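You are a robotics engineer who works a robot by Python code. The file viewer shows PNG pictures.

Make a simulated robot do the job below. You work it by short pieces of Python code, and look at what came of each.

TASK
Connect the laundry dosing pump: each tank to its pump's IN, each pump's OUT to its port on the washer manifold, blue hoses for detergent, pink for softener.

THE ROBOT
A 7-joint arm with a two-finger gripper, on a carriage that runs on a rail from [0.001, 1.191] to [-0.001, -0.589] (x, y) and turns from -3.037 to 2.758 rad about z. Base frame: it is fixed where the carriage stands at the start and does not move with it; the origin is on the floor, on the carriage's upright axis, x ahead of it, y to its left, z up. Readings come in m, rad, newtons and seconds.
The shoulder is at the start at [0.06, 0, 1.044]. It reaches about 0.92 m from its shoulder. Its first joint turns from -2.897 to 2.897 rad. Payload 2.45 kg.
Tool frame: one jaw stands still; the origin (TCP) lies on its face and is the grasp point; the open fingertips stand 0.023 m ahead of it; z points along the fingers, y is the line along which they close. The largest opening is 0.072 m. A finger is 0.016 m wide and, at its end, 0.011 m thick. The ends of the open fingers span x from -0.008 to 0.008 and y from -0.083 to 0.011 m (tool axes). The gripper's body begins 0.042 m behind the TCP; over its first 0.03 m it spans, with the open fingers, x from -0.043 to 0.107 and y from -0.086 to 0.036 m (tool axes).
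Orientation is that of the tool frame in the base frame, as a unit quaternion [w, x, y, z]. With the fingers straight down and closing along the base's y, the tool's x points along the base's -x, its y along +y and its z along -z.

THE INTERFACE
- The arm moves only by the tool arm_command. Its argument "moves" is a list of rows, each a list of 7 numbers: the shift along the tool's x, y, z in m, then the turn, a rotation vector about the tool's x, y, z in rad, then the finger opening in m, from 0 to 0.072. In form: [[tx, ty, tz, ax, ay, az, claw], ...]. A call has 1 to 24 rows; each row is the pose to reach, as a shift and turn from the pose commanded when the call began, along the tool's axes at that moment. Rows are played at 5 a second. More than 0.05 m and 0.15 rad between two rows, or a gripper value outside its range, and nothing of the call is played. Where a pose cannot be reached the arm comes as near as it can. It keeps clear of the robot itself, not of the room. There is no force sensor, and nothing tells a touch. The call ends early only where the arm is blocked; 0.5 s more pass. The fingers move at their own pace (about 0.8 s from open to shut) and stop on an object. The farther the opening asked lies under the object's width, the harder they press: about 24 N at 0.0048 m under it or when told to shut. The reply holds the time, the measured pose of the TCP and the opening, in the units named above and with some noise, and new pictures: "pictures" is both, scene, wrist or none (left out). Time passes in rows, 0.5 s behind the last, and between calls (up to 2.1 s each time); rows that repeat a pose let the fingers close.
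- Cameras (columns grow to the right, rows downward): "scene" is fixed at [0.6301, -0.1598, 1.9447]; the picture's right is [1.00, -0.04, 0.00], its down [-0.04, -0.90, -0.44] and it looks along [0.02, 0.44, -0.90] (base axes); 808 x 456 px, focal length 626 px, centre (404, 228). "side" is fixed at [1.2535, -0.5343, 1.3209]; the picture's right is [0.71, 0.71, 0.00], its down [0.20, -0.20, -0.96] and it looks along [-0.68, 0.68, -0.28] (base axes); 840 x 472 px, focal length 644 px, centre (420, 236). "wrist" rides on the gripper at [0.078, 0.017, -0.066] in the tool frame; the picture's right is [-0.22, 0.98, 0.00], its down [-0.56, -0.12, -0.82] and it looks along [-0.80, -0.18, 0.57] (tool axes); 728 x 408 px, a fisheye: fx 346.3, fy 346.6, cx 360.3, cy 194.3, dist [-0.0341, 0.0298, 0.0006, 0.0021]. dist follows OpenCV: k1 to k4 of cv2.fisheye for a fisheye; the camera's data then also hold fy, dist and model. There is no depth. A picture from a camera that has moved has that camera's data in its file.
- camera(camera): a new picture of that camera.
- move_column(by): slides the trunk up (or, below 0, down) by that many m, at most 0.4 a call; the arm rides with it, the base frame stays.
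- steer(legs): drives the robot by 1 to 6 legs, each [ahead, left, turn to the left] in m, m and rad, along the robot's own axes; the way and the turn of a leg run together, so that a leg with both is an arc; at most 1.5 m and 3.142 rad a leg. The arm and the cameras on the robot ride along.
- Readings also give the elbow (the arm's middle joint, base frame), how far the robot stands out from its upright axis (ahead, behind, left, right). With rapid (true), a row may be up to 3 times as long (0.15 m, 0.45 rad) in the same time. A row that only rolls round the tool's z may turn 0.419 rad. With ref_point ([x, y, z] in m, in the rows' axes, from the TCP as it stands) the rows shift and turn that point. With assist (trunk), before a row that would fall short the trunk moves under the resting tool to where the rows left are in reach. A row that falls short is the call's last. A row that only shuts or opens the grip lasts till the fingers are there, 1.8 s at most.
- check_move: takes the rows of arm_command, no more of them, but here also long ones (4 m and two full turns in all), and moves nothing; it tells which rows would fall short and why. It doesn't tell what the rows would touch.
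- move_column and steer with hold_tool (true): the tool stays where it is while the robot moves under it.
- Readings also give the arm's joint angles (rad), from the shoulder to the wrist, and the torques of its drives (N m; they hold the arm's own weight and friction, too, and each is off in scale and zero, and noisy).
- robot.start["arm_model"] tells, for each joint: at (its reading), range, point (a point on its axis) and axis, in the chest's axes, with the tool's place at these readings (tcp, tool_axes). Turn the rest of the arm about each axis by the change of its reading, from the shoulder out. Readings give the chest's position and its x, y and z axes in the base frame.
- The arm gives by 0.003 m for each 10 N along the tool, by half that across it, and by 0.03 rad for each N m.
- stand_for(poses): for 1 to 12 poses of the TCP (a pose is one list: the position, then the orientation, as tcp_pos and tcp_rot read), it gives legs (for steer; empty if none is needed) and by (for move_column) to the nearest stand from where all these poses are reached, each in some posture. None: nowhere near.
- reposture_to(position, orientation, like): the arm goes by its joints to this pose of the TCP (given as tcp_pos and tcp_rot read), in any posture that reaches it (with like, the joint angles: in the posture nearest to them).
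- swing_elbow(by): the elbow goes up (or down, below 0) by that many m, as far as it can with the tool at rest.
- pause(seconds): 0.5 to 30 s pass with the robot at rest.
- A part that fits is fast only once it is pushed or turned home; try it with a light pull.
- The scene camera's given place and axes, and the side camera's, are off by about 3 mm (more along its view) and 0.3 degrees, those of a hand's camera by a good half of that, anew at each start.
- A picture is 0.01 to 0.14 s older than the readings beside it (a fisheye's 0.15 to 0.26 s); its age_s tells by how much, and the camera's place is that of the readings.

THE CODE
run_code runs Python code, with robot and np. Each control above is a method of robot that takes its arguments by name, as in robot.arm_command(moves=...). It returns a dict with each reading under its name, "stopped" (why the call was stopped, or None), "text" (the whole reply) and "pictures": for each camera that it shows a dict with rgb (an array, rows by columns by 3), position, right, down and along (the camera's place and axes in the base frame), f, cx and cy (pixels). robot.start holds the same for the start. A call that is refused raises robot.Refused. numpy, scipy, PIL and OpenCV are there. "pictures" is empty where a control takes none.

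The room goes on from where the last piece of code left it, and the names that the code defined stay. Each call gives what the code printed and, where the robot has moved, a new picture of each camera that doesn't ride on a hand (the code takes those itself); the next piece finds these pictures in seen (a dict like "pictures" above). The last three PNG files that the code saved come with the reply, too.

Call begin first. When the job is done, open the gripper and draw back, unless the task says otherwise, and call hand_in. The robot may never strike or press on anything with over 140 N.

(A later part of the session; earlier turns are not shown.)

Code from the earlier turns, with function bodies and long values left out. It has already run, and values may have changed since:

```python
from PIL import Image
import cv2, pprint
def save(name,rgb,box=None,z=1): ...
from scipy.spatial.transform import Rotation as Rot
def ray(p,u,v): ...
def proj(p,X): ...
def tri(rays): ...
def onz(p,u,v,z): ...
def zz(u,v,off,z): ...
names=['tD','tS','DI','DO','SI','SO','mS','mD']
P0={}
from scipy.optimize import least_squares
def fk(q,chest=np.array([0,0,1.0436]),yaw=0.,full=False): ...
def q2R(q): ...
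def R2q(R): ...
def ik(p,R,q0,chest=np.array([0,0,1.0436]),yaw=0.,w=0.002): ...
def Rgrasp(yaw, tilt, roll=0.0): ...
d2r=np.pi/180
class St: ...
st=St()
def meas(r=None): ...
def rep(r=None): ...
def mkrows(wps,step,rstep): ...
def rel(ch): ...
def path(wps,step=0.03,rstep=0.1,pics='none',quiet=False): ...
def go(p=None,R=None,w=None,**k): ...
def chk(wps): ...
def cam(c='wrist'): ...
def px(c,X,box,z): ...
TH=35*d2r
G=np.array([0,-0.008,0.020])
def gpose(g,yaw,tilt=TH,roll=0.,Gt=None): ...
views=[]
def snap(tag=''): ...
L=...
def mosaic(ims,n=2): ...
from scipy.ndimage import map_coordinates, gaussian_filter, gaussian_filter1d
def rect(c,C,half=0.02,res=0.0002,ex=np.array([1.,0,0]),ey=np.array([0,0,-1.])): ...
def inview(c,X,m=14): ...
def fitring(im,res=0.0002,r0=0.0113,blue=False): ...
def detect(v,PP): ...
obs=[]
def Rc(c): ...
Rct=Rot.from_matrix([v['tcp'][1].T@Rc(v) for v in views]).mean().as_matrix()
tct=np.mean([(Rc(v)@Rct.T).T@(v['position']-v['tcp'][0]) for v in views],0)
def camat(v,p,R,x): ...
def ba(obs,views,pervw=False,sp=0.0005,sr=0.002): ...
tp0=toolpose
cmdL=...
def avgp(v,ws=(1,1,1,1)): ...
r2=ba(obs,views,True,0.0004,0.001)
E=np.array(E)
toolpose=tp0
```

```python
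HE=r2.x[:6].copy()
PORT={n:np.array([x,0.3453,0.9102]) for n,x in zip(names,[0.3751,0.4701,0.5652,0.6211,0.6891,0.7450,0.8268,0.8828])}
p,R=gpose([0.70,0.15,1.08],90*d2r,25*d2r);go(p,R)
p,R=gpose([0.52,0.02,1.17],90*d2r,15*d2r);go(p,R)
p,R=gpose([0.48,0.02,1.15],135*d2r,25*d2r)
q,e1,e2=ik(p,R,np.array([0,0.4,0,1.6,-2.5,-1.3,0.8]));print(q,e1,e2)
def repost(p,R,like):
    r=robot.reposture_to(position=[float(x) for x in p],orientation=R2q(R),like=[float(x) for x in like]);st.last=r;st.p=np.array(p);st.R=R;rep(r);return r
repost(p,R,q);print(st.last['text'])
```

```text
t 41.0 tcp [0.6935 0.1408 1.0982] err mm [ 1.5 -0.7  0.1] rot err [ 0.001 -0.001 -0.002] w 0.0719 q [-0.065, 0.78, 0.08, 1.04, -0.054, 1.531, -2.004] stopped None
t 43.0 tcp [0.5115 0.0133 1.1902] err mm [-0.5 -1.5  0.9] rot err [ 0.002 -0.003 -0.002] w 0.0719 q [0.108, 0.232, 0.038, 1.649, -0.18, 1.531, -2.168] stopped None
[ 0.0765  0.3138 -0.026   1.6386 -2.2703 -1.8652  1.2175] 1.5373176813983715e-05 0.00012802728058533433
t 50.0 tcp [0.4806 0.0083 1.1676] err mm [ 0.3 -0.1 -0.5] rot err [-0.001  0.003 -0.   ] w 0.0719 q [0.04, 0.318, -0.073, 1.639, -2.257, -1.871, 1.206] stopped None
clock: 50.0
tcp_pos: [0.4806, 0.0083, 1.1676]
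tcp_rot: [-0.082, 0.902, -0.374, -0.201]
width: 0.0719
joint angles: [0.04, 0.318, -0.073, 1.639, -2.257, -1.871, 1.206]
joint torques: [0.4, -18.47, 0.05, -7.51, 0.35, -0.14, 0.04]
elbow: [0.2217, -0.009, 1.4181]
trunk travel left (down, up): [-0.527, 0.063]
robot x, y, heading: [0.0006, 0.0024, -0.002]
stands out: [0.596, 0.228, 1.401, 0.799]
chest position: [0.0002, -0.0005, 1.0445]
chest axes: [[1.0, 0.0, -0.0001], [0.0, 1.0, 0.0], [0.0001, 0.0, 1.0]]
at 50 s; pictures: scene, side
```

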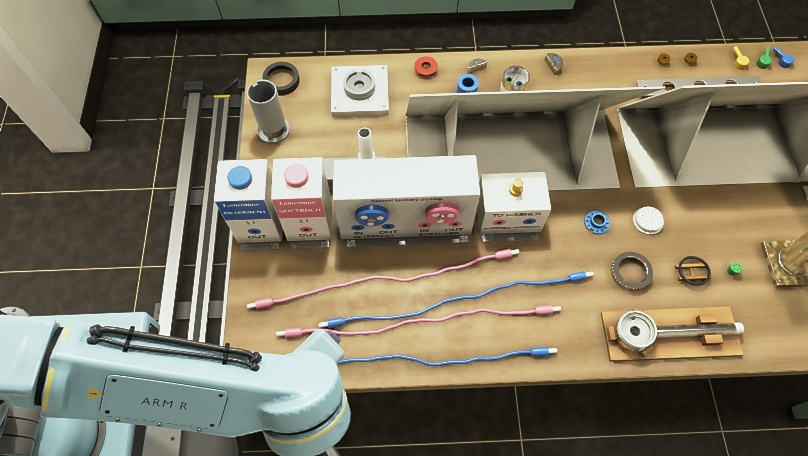

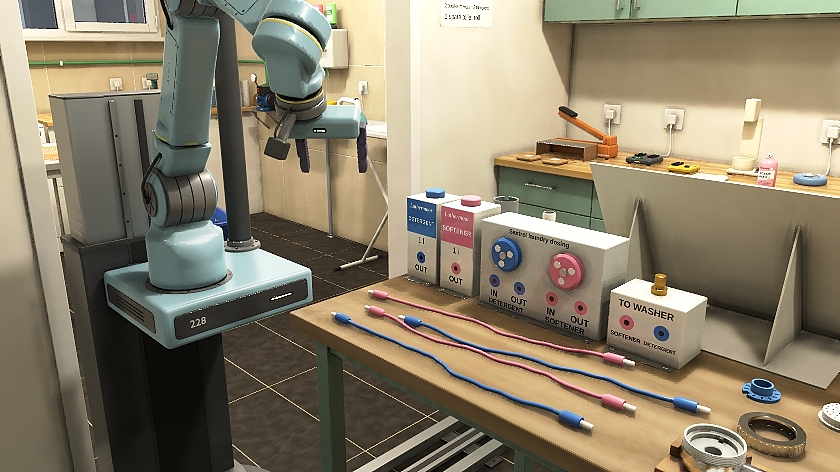

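```python
def snap(tag='',wait=True):
    r=robot.pause(seconds=0.5) if wait else st.last
    st.last=r
    c=cam(); c['tcp']=meas(r); c['tag']=tag; c['q']=np.array(r['joint angles']); c['w']=r['width']; c['cmd']=(st.p.copy(),st.R.copy())
    ax=np.array(r['chest axes']); 
    pf,Rf=fk(c['q'],np.zeros(3)); pf=ax.T@pf+np.array(r['chest position']); Rf=ax.T@Rf
    c['fk']=(pf-np.array([0.0005,0,0]),Rf)
    ps=[c['cmd'],c['tcp'],tp0(c),c['fk']];ws=np.array([0.3,1,1,1.3])
    c['pose']=(np.average([x[0] for x in ps],0,ws),Rot.from_matrix([x[1] for x in ps]).mean(ws).as_matrix())
    c['raw']={k:c[k] for k in ['position','right','down','along']}
    c.update({k:v for k,v in camat(c,*c['pose'],HE).items() if k in c['raw']})
    return c
pv=[]
for g,y,t in [([0.40,0.17,0.95],100,5),([0.41,0.19,0.91],100,5),([0.41,0.19,0.92],145,5),([0.42,0.20,0.92],186,10)]:
    p,R=gpose(g,y*d2r,t*d2r);go(p,R);pv.append(snap())
save('a.png',mosaic([v['rgb'] for v in pv]))
ims=[]
for v in pv:
    u=proj(v,[0.386,0.222,0.867]);ims.append(np.array(Image.fromarray(v['rgb']).crop((int(u[0])-90,int(u[1])-60,int(u[0])+90,int(u[1])+60)).resize((720,480),Image.BICUBIC)));print(u)
save('b.png',mosaic(ims))
```

```text
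t 52.3 tcp [0.394 0.166 0.972] err mm [ 1.6 -0.9  2.1] rot err [ 0.004 -0.002  0.001] w 0.0719 q [-0.574, 0.349, -0.182, 2.271, -2.69, -0.609, 1.696] stopped None
t 53.6 tcp [0.4038 0.1892 0.93  ] err mm [1.4 2.3 0.1] rot err [-0.    -0.004  0.004] w 0.0719 q [-0.672, 0.48, -0.257, 2.241, -2.536, -0.527, 1.545] stopped None
t 56.0 tcp [0.4074 0.1833 0.9416] err mm [0.6 0.9 1.7] rot err [-0.001 -0.001 -0.001] w 0.0719 q [-0.714, 0.48, -0.332, 2.199, -2.546, -0.66, 0.826] stopped None
t 58.5 tcp [0.4264 0.1929 0.9393] err mm [ 2.1  0.5 -0.4] rot err [-0.002 -0.002  0.004] w 0.0719 q [-0.721, 0.557, -0.339, 2.056, -2.574, -0.878, 0.269] stopped None
[375.0829  77.2438]
[398.1388  96.7601]
[336.6367 100.3083]
[307.4692  87.1752]
at 59 s; pictures: scene, side, a.png, b.png
```

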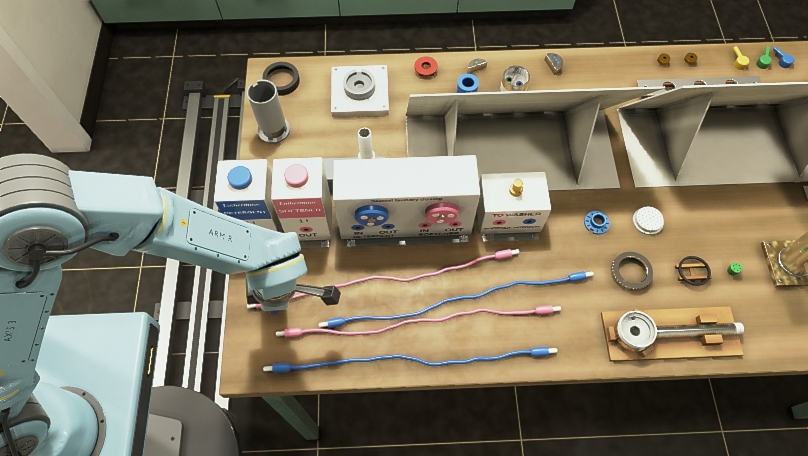

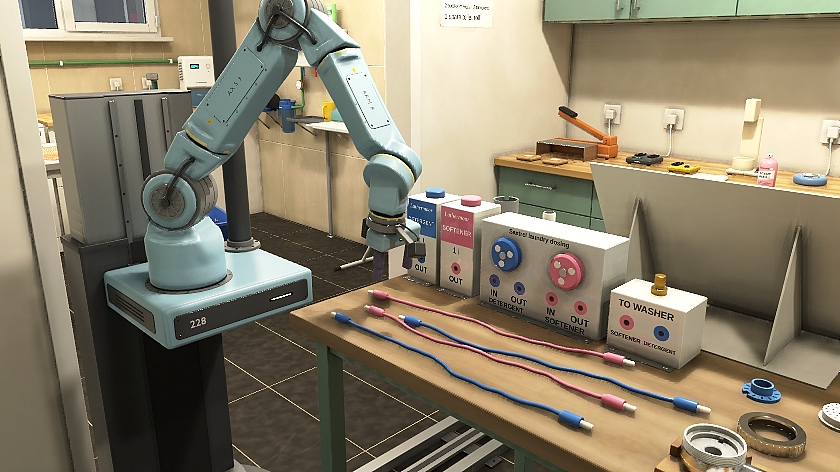

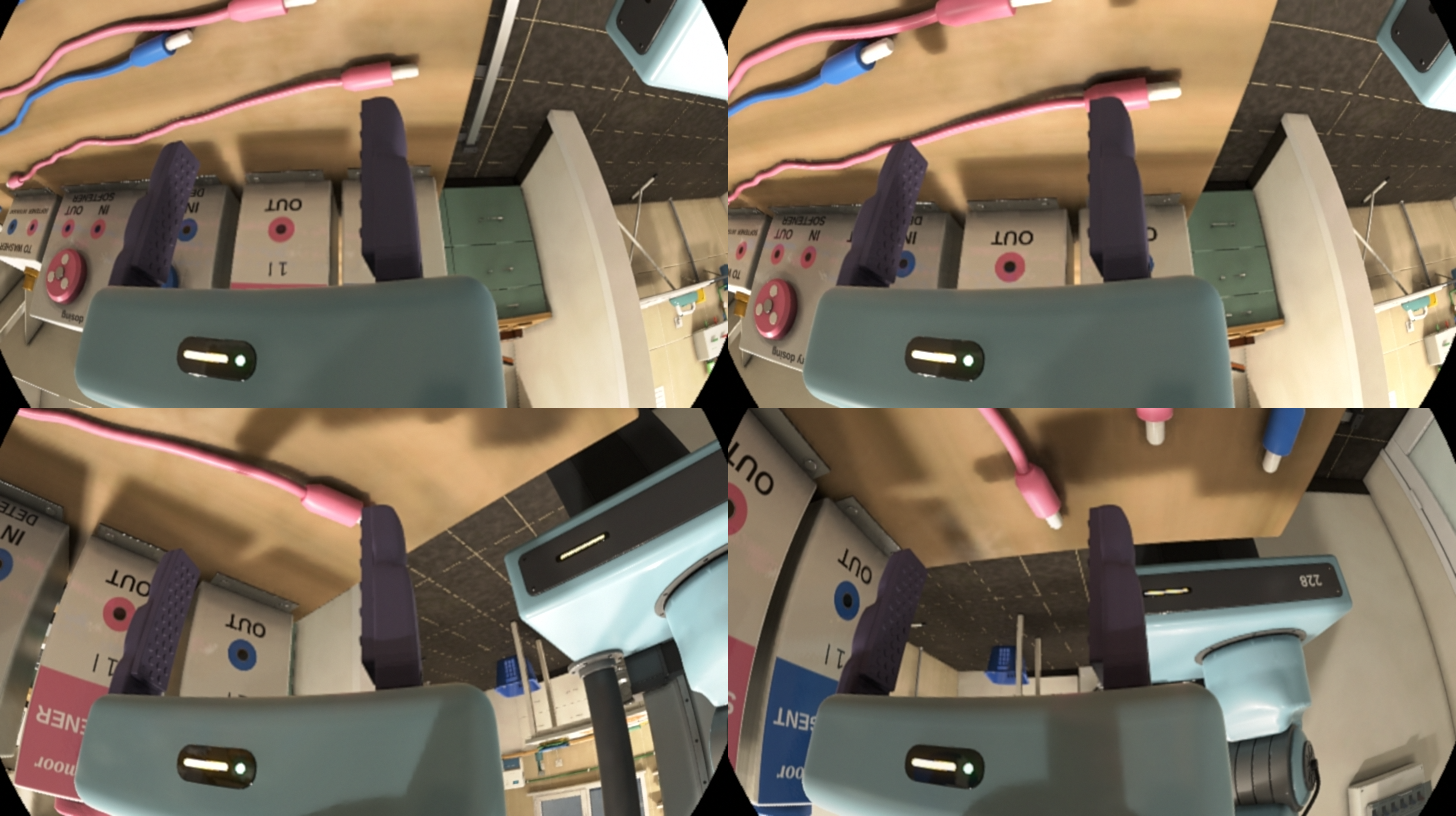

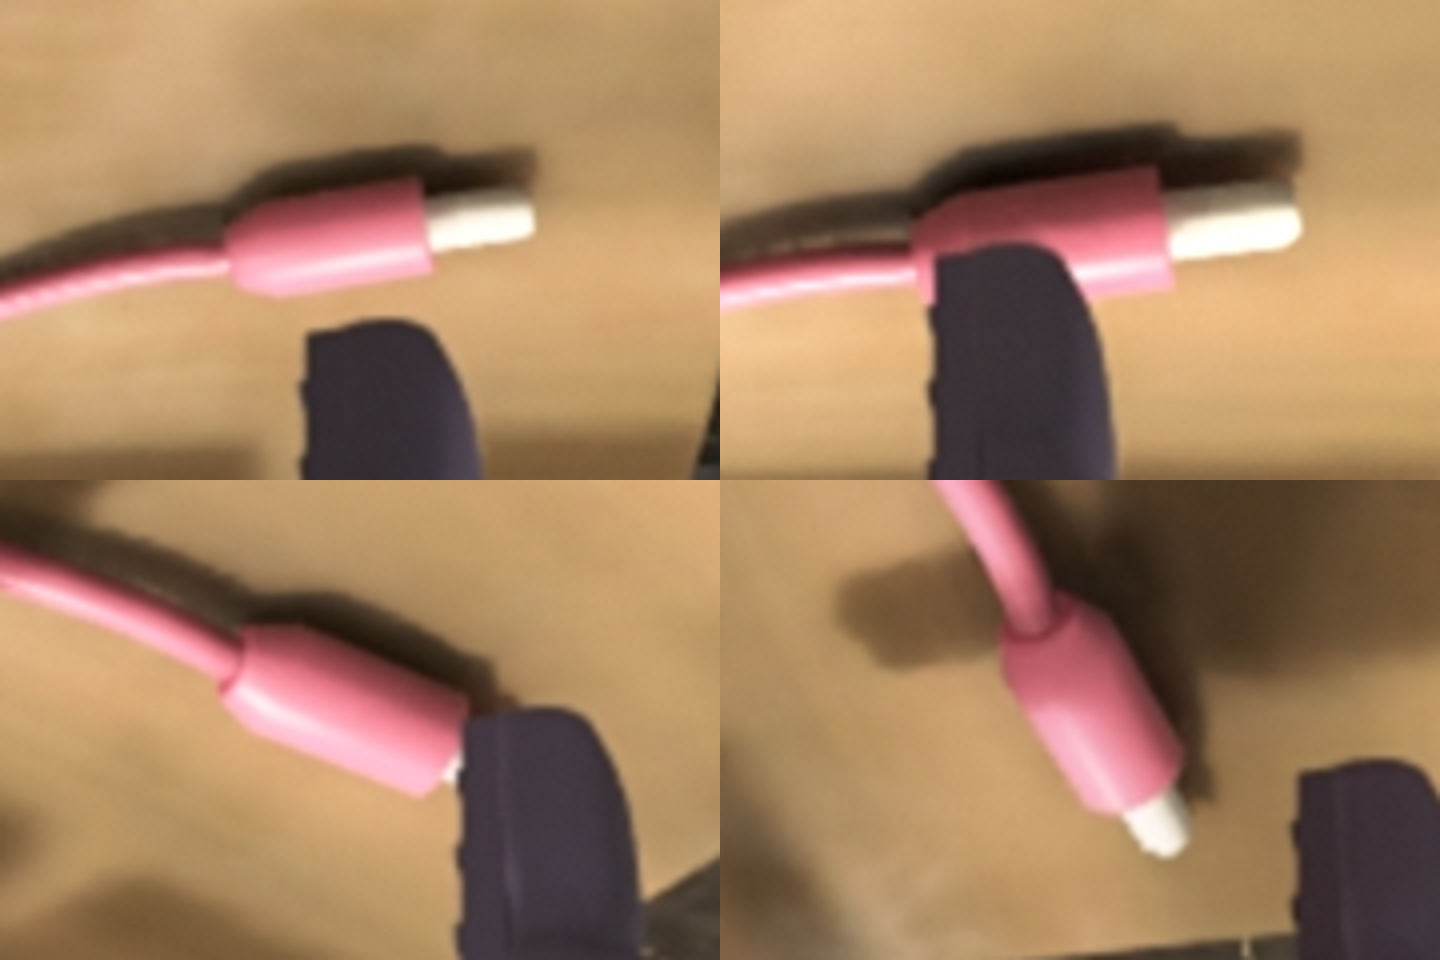

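```python
from scipy.spatial import ConvexHull
from scipy.ndimage import binary_dilation
# plug frame: origin at the centre of the body's front face, s along the tip direction
DIM=dict(r=0.0075,Lb=0.032,Lc=0.025,rb=0.0045,rs=0.004,Ls=0.016)
def axv(yaw,pitch): return np.array([np.cos(yaw)*np.cos(pitch),np.sin(yaw)*np.cos(pitch),np.sin(pitch)])
def basis(a):
    e1=np.cross([0,0,1.],a);e1/=np.linalg.norm(e1);return e1,np.cross(a,e1)
def profile(part,D):
    if part=='body': return [(0,D['r']),(-D['Lc'],D['r']),(-D['Lb'],D['rb'])]
    return [(0,D['rs']),(D['Ls']-0.001,D['rs']),(D['Ls'],D['rs']-0.001)]
PH=np.linspace(0,2*np.pi,48,endpoint=False)
def cloud(F,a,part,D):
    e1,e2=basis(a);ring=np.cos(PH)[:,None]*e1+np.sin(PH)[:,None]*e2
    return np.vstack([F+a*s_+r_*ring for s_,r_ in profile(part,D)])
def hullpts(c,F,a,part,D,sp=1.5):
    uv=proj(c,cloud(F,a,part,D));h=ConvexHull(uv).vertices;out=[];cen=uv.mean(0);acc=0
    for i,j in zip(h,np.roll(h,-1)):
        d=uv[j]-uv[i];Ln=np.linalg.norm(d);n=np.array([d[1],-d[0]])/Ln
        if n@(uv[i]-cen)<0:n=-n
        t=acc
        while t<Ln: out.append((i,j,t/Ln,n,uv[i]+d*t/Ln));t+=sp
        acc=t-Ln
    return out,uv[h]
def score(rgb,col):
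    f=gaussian_filter(rgb.astype(float),(0.5,0.5,0));T=f.sum(2)+30
    if col=='pink': return np.minimum((f[...,2]-f[...,1])/T+0.5*(f[...,0]-f[...,1])/T,0.07)*6
    if col=='blue': return np.minimum((f[...,2]-f[...,0])/T,0.25)*2.5
    if col=='white': return f[...,2]/200
def darkmask(rgb):
    f=gaussian_filter(rgb.astype(float),(0.7,0.7,0))
    return binary_dilation((f.max(2)<115)&(f[...,2]>f[...,1]-2)&(abs(f[...,2]-f[...,0])<24),iterations=3)
def edges(c,F,a,col,D,rng_=3.,usestem=True):
    key='_'+col
    if key not in c: c[key]=score(c['rgb'],col);c['_white']=score(c['rgb'],'white');c['_dark']=darkmask(c['rgb'])
    res=[];hb,polyb=hullpts(c,F,a,'body',D);hs,polys=hullpts(c,F,a,'stem',D)
    hose=proj(c,np.array([F-a*(D['Lb']+t) for t in np.linspace(0,0.012,5)]));hr=0.004*c['f']/np.linalg.norm(F-a*D['Lb']-c['position'])+1
    ts=np.arange(-rng_-1,rng_+1.01,0.25)
    for part,H,other,sc in [('body',hb,polys,c[key])]+([('stem',hs,polyb,c['_white'])] if usestem else []):
        for i,j,t,n,u in H:
            if not(4<u[0]<c['rgb'].shape[1]-5 and 4<u[1]<c['rgb'].shape[0]-5): continue
            if c['_dark'][int(u[1]+.5),int(u[0]+.5)]: continue
            if cv2.pointPolygonTest(other.astype(np.float32),(float(u[0]),float(u[1])),True)>-1.5: continue
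            if np.linalg.norm(hose-u,axis=1).min()<hr: continue
            pr=map_coordinates(sc,[u[1]+ts*n[1],u[0]+ts*n[0]],order=1);g=-gaussian_filter1d(pr,3,order=1)*4;k=g.argmax()
            if 3<k<len(ts)-4 and g[k]>0.04: res.append((part,i,j,t,n,u+ts[k]*n))
    return res
def fitplug(cs,F,yaw,pitch,col,free=(),fixz=None,fixpitch=True,D=None,its=(5,3,2,2),usestem=True):
    D=dict(D or DIM);x=np.r_[F,yaw,pitch,[D[k] for k in free]]
    for rg in its:
        Dx=lambda x:{**D,**dict(zip(free,x[5:]))}
        E=[edges(c,x[:3],axv(x[3],x[4]),col,Dx(x),rg,usestem) for c in cs];x0=x.copy()
        def f(x):
            out=[]
            for c,e in zip(cs,E):
                uv={p_:proj(c,cloud(x[:3],axv(x[3],x[4]),p_,Dx(x))) for p_ in ['body','stem']}
                out+=[n@(uv[p_][i]*(1-t)+uv[p_][j]*t-u) for p_,i,j,t,n,u in e]
            if fixz is not None: out+=[(x[2]-fixz)/0.00015]*20
            if fixpitch: out+=[(x[4]-pitch)/0.005]*20
            out+=list((x-x0)/np.r_[[0.01]*3,.3,.3,[0.003]*len(free)])
            return np.array(out)
        r=least_squares(f,x,loss='cauchy',f_scale=0.7,x_scale=np.r_[[0.001]*3,.03,.03,[0.001]*len(free)]);x=r.x
    print('F',x[:3],'yaw',round(x[3]/d2r,1),'pitch',round(x[4]/d2r,1),dict(zip(free,x[5:].round(4))),'n',[len(e) for e in E],'mad',np.median(abs(r.fun)).round(2))
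    return x[:3],x[3],x[4],Dx(x)
def overlay(c,F,a,D=None,half=(70,50),z=5,ports=(),ctr=None):
    D=D or DIM;u=proj(c,F-a*0.008 if ctr is None else ctr);box=(int(u[0])-half[0],int(u[1])-half[1],int(u[0])+half[0],int(u[1])+half[1])
    im=np.array(Image.fromarray(c['rgb']).crop(box).resize((2*half[0]*z,2*half[1]*z),Image.BICUBIC))
    T=lambda uv:(((uv-np.array(box[:2])+.5)*z-.5)*16).round().astype(np.int32)
    for part,colr in [('body',(0,255,0)),('stem',(255,255,0))]:
        cv2.polylines(im,[T(hullpts(c,F,a,part,D)[1])],True,colr,1,cv2.LINE_AA,4)
    for P in ports:
        for rr in (0.012,0.0045):
            cv2.polylines(im,[T(proj(c,P+rr*np.c_[np.cos(PH),0*PH,np.sin(PH)]))],True,(0,255,255),1,cv2.LINE_AA,4)
    return im
a0=tri([ray(pv[0],*zz(425,225,(285,17),4)),ray(pv[1],*zz(445,227,(308,36),4)),ray(pv[3],*zz(412,290,(217,27),4))]);print(a0)
F,yw,pt,D=fitplug(pv,a0[0],186*d2r,0,'pink',free=('r','Lb','Lc','rb','rs','Ls'),fixpitch=False,its=(5,4,3,2,2))
save('a.png',mosaic([overlay(c,F,axv(yw,pt),D) for c in pv]))
```

```text
(array([0.3764, 0.2176, 0.8683]), [np.float64(3.1916584931411207e-05), np.float64(0.00028602605811461494), np.float64(0.0002961656801263669)])
F [0.3762 0.2179 0.8678] yaw 188.8 pitch -0.2 {'r': np.float64(0.008), 'Lb': np.float64(0.0337), 'Lc': np.float64(0.024), 'rb': np.float64(0.0038), 'rs': np.float64(0.004), 'Ls': np.float64(0.0158)} n [117, 117, 90, 105] mad 0.25
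at 59 s; pictures: a.png
```

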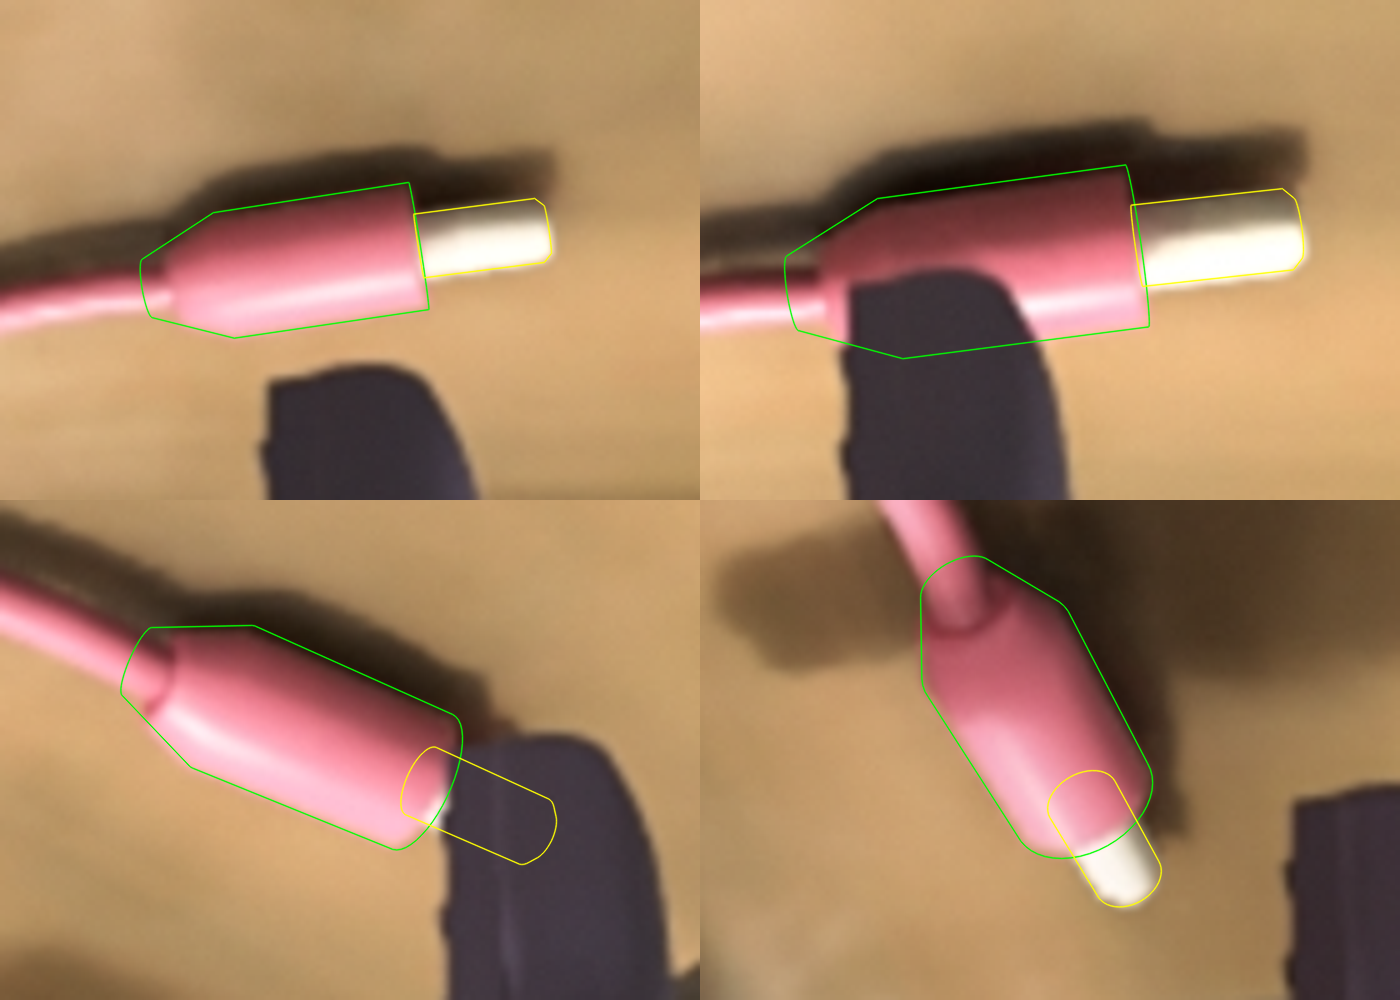

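```python
DIM=dict(r=0.008,Lb=0.030,Lc=0.024,rb=0.005,rs=0.004,Ls=0.016)
F,yw,pt,_=fitplug(pv,F,yw,0,'pink')
SG=0.017
def pre(F,yw,h,side=0.004,roll=0.,tilt=TH,sg=None):
    g=F-axv(yw,0)*(SG if sg is None else sg)+np.array([0,0,h])
    return gpose(g,yw,tilt,roll,G-np.array([0,side,0]))
def crop(c,X,half=(70,50),z=5):
    u=proj(c,X);box=(int(u[0])-half[0],int(u[1])-half[1],int(u[0])+half[0],int(u[1])+half[1])
    return np.array(Image.fromarray(c['rgb']).crop(box).resize((2*half[0]*z,2*half[1]*z),Image.BICUBIC))
path([(*pre(F,yw,0.05),0.03),(*pre(F,yw,0.02),0.03)],step=0.015)
c=snap();F1,y1,_,_=fitplug([c],F,yw,0,'pink',fixz=0.868)
print('pose err',(c['pose'][0]-st.p)*1e3)
save('a.png',np.hstack([overlay(c,F1,axv(y1,0)),crop(cam('side'),F)]));save('b.png',c['rgb'],None,2)
```

```text
F [0.3764 0.2179 0.8679] yaw 188.9 pitch -0.0 {} n [114, 116, 85, 104] mad 0.25
t 60.7 tcp [0.4056 0.2092 0.9037] err mm [-0.8 -1.3 -0.6] rot err [ 0.     0.002 -0.   ] w 0.0304 q [-0.639, 0.773, -0.244, 1.855, -2.407, -1.377, 0.403] stopped None
F [0.3756 0.2179 0.868 ] yaw 188.0 pitch 0.0 {} n [86] mad 0.28
pose err [-0.5038 -0.9264 -0.0293]
at 61 s; pictures: scene, side, a.png, b.png
```

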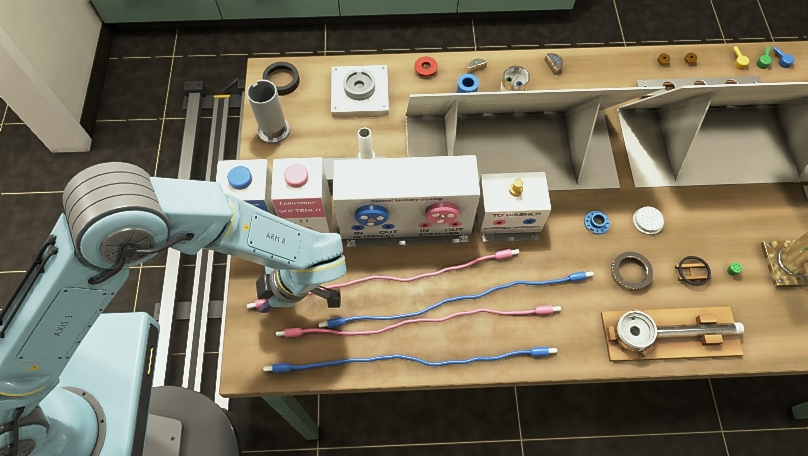

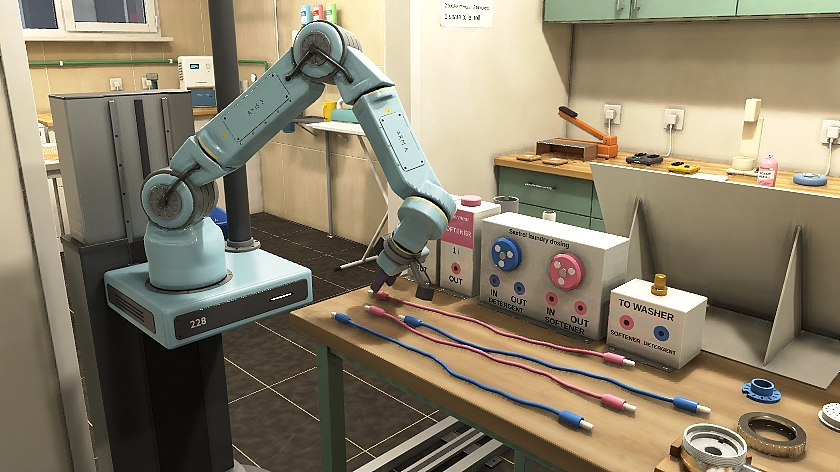

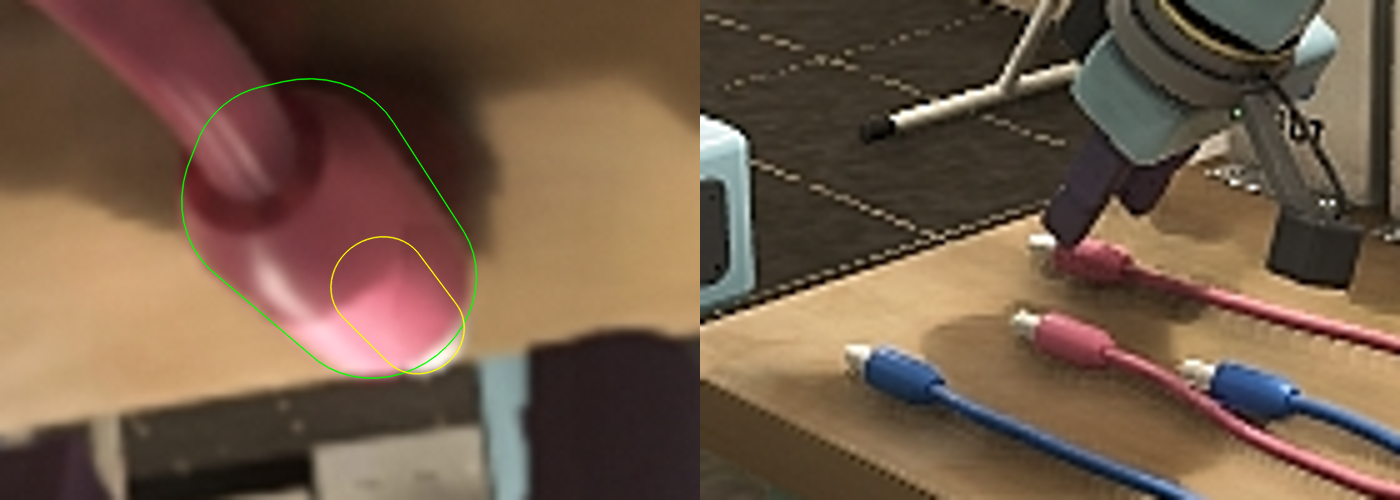

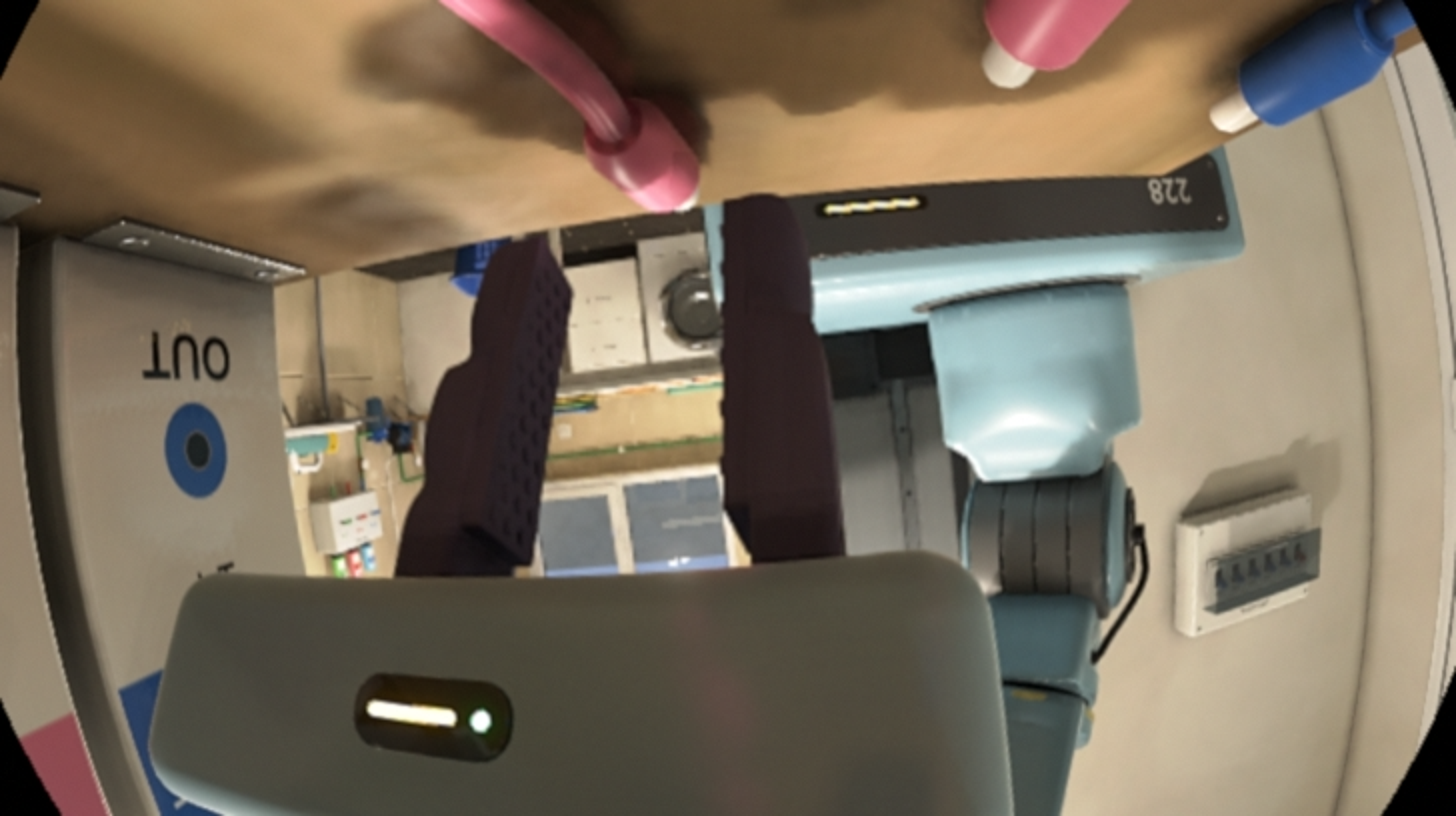

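```python
def intool(c,F,a):
    p,R=c['pose'];Ft=R.T@(F-p);at=R.T@a;g=Ft-at*Ft[0]/at[0]
    print('in tool F',(Ft*1e3).round(2),'axis',at.round(4),'tilt',round(np.arctan2(at[2],-at[0])/d2r,1),'G',(g*1e3).round(2));return Ft,at
yw=188.6*d2r
path([(*pre(F,yw,0.006),None),(*pre(F,yw,0.0015,0.003),None)],step=0.005)
c=snap();F1,y1,_,_=fitplug([c],F,yw,0,'pink',fixz=0.868);intool(c,F1,axv(y1,0))
print('pose err',(c['pose'][0]-st.p)*1e3, st.last['joint torques'])
save('a.png',np.hstack([overlay(c,F1,axv(y1,0)),crop(cam('side'),F)]))
```

```text
t 62.4 tcp [0.407  0.2103 0.885 ] err mm [ 0.8 -1.  -0.8] rot err [0.    0.003 0.005] w 0.0304 q [-0.639, 0.808, -0.239, 1.855, -2.407, -1.337, 0.379] stopped None
F [0.3762 0.2188 0.868 ] yaw 186.0 pitch -0.0 {} n [73] mad 0.05
in tool F [-12.96 -11.82  30.7 ] axis [-0.8173 -0.05    0.5741] tilt 35.1 G [  0.   -11.03  21.6 ]
pose err [-0.3091  0.1063 -0.0982] [0.94, -25.74, -1.93, -3.02, -0.1, -0.5, 0.02]
at 63 s; pictures: scene, side, a.png
```

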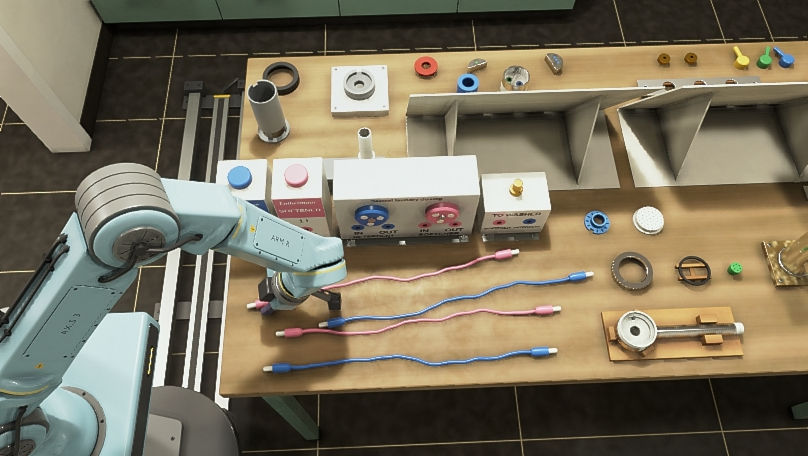

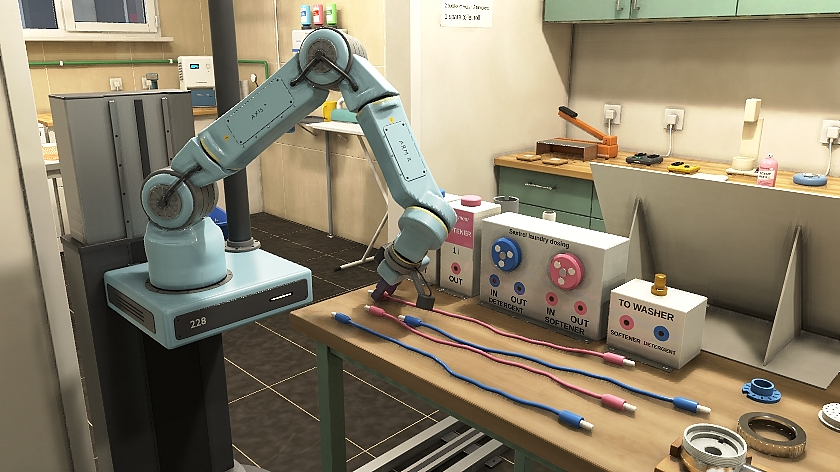

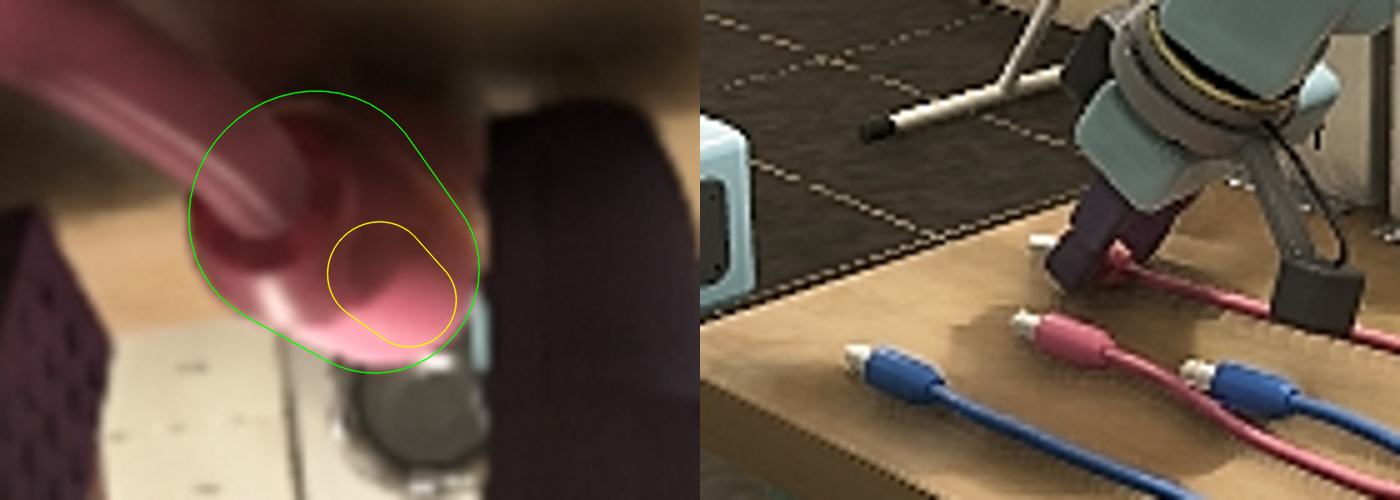

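```python
path([(*pre(F,yw,0.0,0.0007),None)],step=0.002)
c0=snap();print('pose err',(c0['pose'][0]-st.p)*1e3, st.last['joint torques']);intool(c0,F,axv(yw,0))
go(w=0.02);go(w=0.0)
c1=snap();print('pose err',(c1['pose'][0]-st.p)*1e3, st.last['joint torques']);Ft,at=intool(c1,F,axv(yw,0))
go(st.p+[0,0,0.03],step=0.01)
c2=snap();print(st.last['joint torques'])
Ft0=G+SG*np.array([-np.cos(TH),0,np.sin(TH)]);at0=np.array([-np.cos(TH),0,np.sin(TH)])
def inworld(c,Ft,at): p,R=c['pose'];return p+R@Ft,R@at
save('a.png',mosaic([overlay(c1,*inworld(c1,Ft0,at0)),overlay(c2,*inworld(c2,Ft0,at0)),crop(c2,inworld(c2,Ft0,at0)[0]),crop(cam('side'),F+[0,0,0.03],(35,25),10)]))
```

```text
t 63.6 tcp [0.4051 0.2129 0.883 ] err mm [-0.8 -0.7 -1.3] rot err [0.    0.003 0.005] w 0.0304 q [-0.642, 0.813, -0.237, 1.85, -2.405, -1.335, 0.382] stopped None
pose err [-0.5113 -0.0462 -0.2475] [0.64, -25.4, -1.5, -3.23, -0.06, -0.42, 0.0]
in tool F [-13.57  -8.8   29.25] axis [-0.8184 -0.0051  0.5746] tilt 35.1 G [ 0.   -8.71 19.72]
t 64.7 tcp [0.4052 0.2127 0.8831] err mm [-0.7 -0.9 -1.2] rot err [ 0.002  0.    -0.004] w 0.0199 q [-0.641, 0.813, -0.237, 1.852, -2.4, -1.335, 0.384] stopped None
t 65.5 tcp [0.4052 0.2127 0.8831] err mm [-0.7 -0.9 -1.2] rot err [ 0.002  0.    -0.004] w 0.0136 q [-0.641, 0.812, -0.237, 1.852, -2.4, -1.335, 0.384] stopped None
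pose err [-0.5678 -0.3062 -0.3533] [0.89, -25.5, -1.63, -3.43, -0.09, -0.45, -0.01]
in tool F [-13.6   -8.81  29.16] axis [-0.8183  0.0029  0.5748] tilt 35.1 G [ 0.   -8.86 19.61]
t 67.1 tcp [0.4051 0.2138 0.9132] err mm [-0.8  0.2 -1.1] rot err [ 0.002  0.    -0.004] w 0.0136 q [-0.648, 0.756, -0.246, 1.852, -2.395, -1.403, 0.429] stopped None
[0.73, -24.33, -1.72, -3.72, -0.04, -0.42, 0.0]
at 68 s; pictures: scene, side, a.png
```

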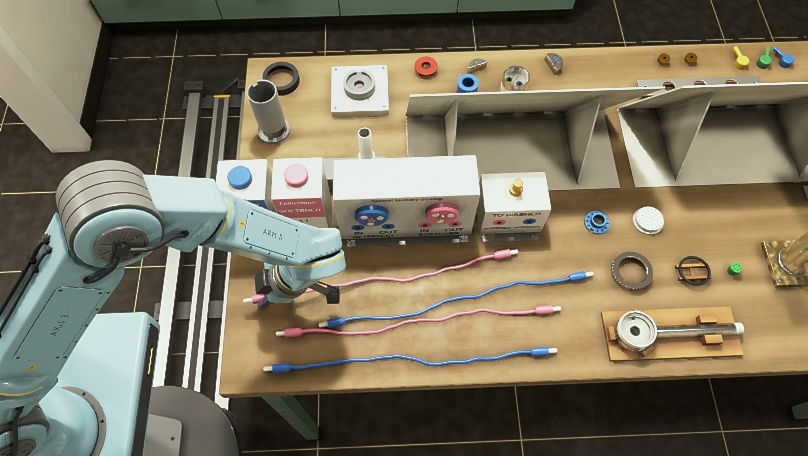

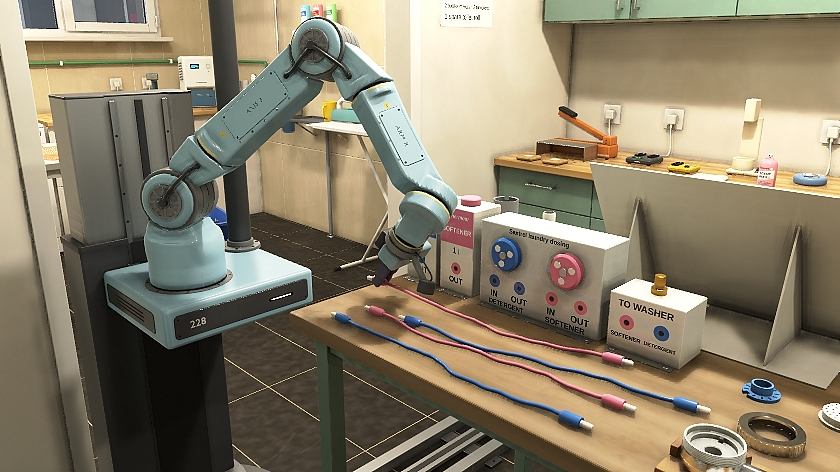

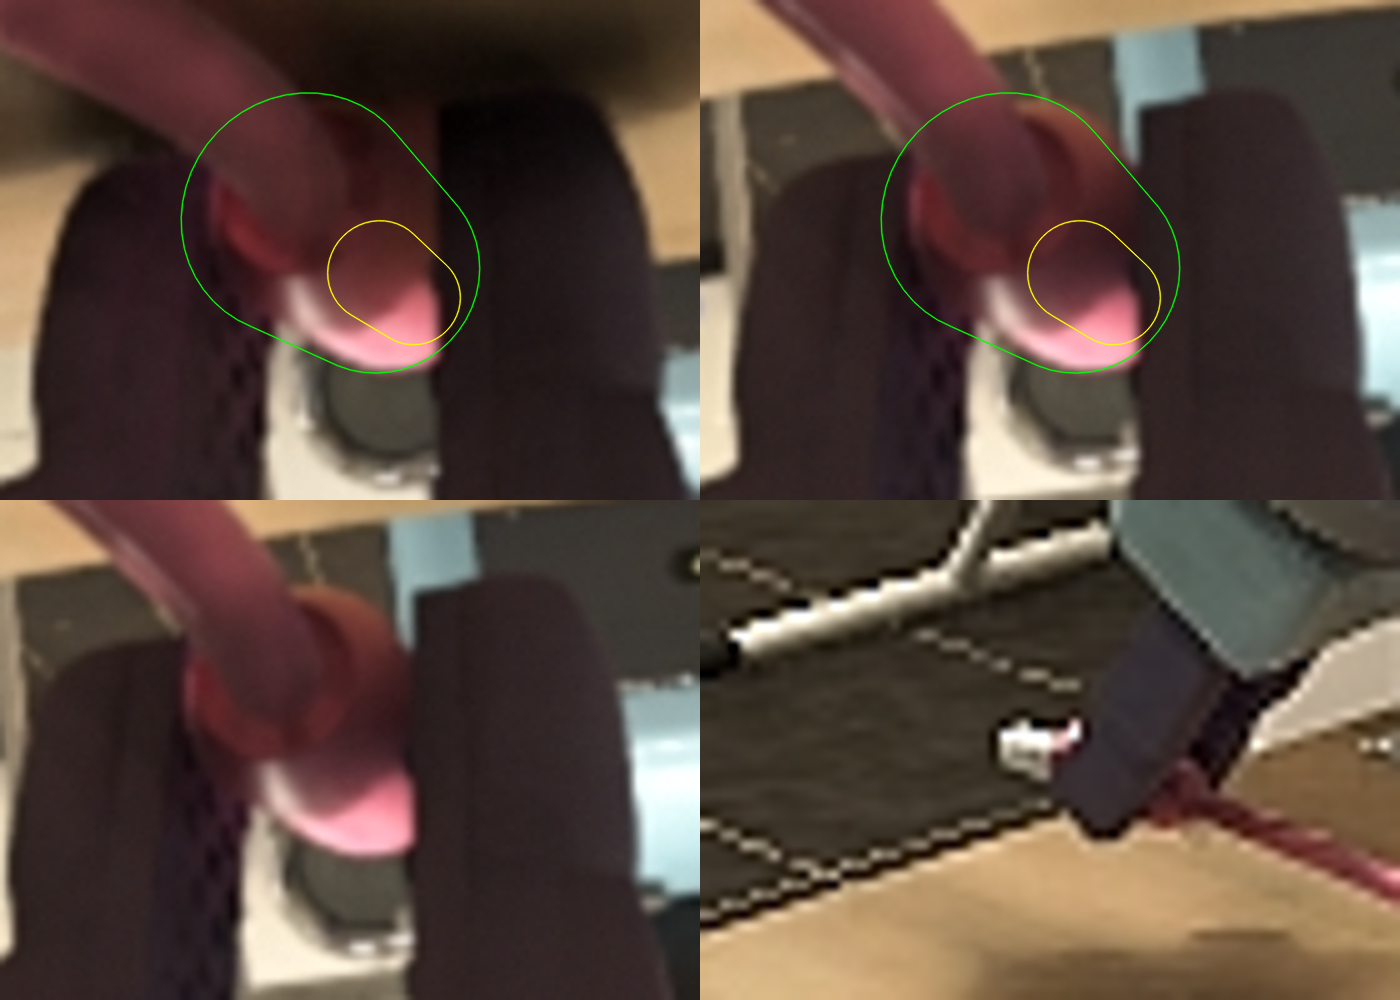

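```python
Gh=np.array([0,-0.0068,0.0197])
wp=[(*gpose([0.41,0.23,0.915],160*d2r,Gt=Gh),None),(*gpose([0.445,0.25,0.915],120*d2r,Gt=Gh),None),(*gpose([0.47,0.27,0.912],90*d2r,Gt=Gh),None)]
chk(wp);path(wp,step=0.015,rstep=0.08)
c=snap();Ft0=Gh+0.0167*at0
Fw,aw=inworld(c,Ft0,at0);Dc=cam('side')
save('a.png',mosaic([overlay(c,Fw,aw,ports=[PORT['tS']]),crop(c,Fw-aw*.008),overlay(Dc,Fw,aw,half=(35,25),z=10),crop(Dc,Fw-aw*.008,(35,25),10)]));save('b.png',c['rgb'],None,2)
```

```text
every row is in reach
t 72.5 tcp [0.4632 0.258  0.927 ] err mm [ 0.  -0.7 -1.1] rot err [ 0.001  0.004 -0.005] w 0.0132 q [-0.553, 0.62, -0.244, 2.11, -1.536, -0.84, 0.937] stopped None
at 73 s; pictures: scene, side, a.png, b.png
```

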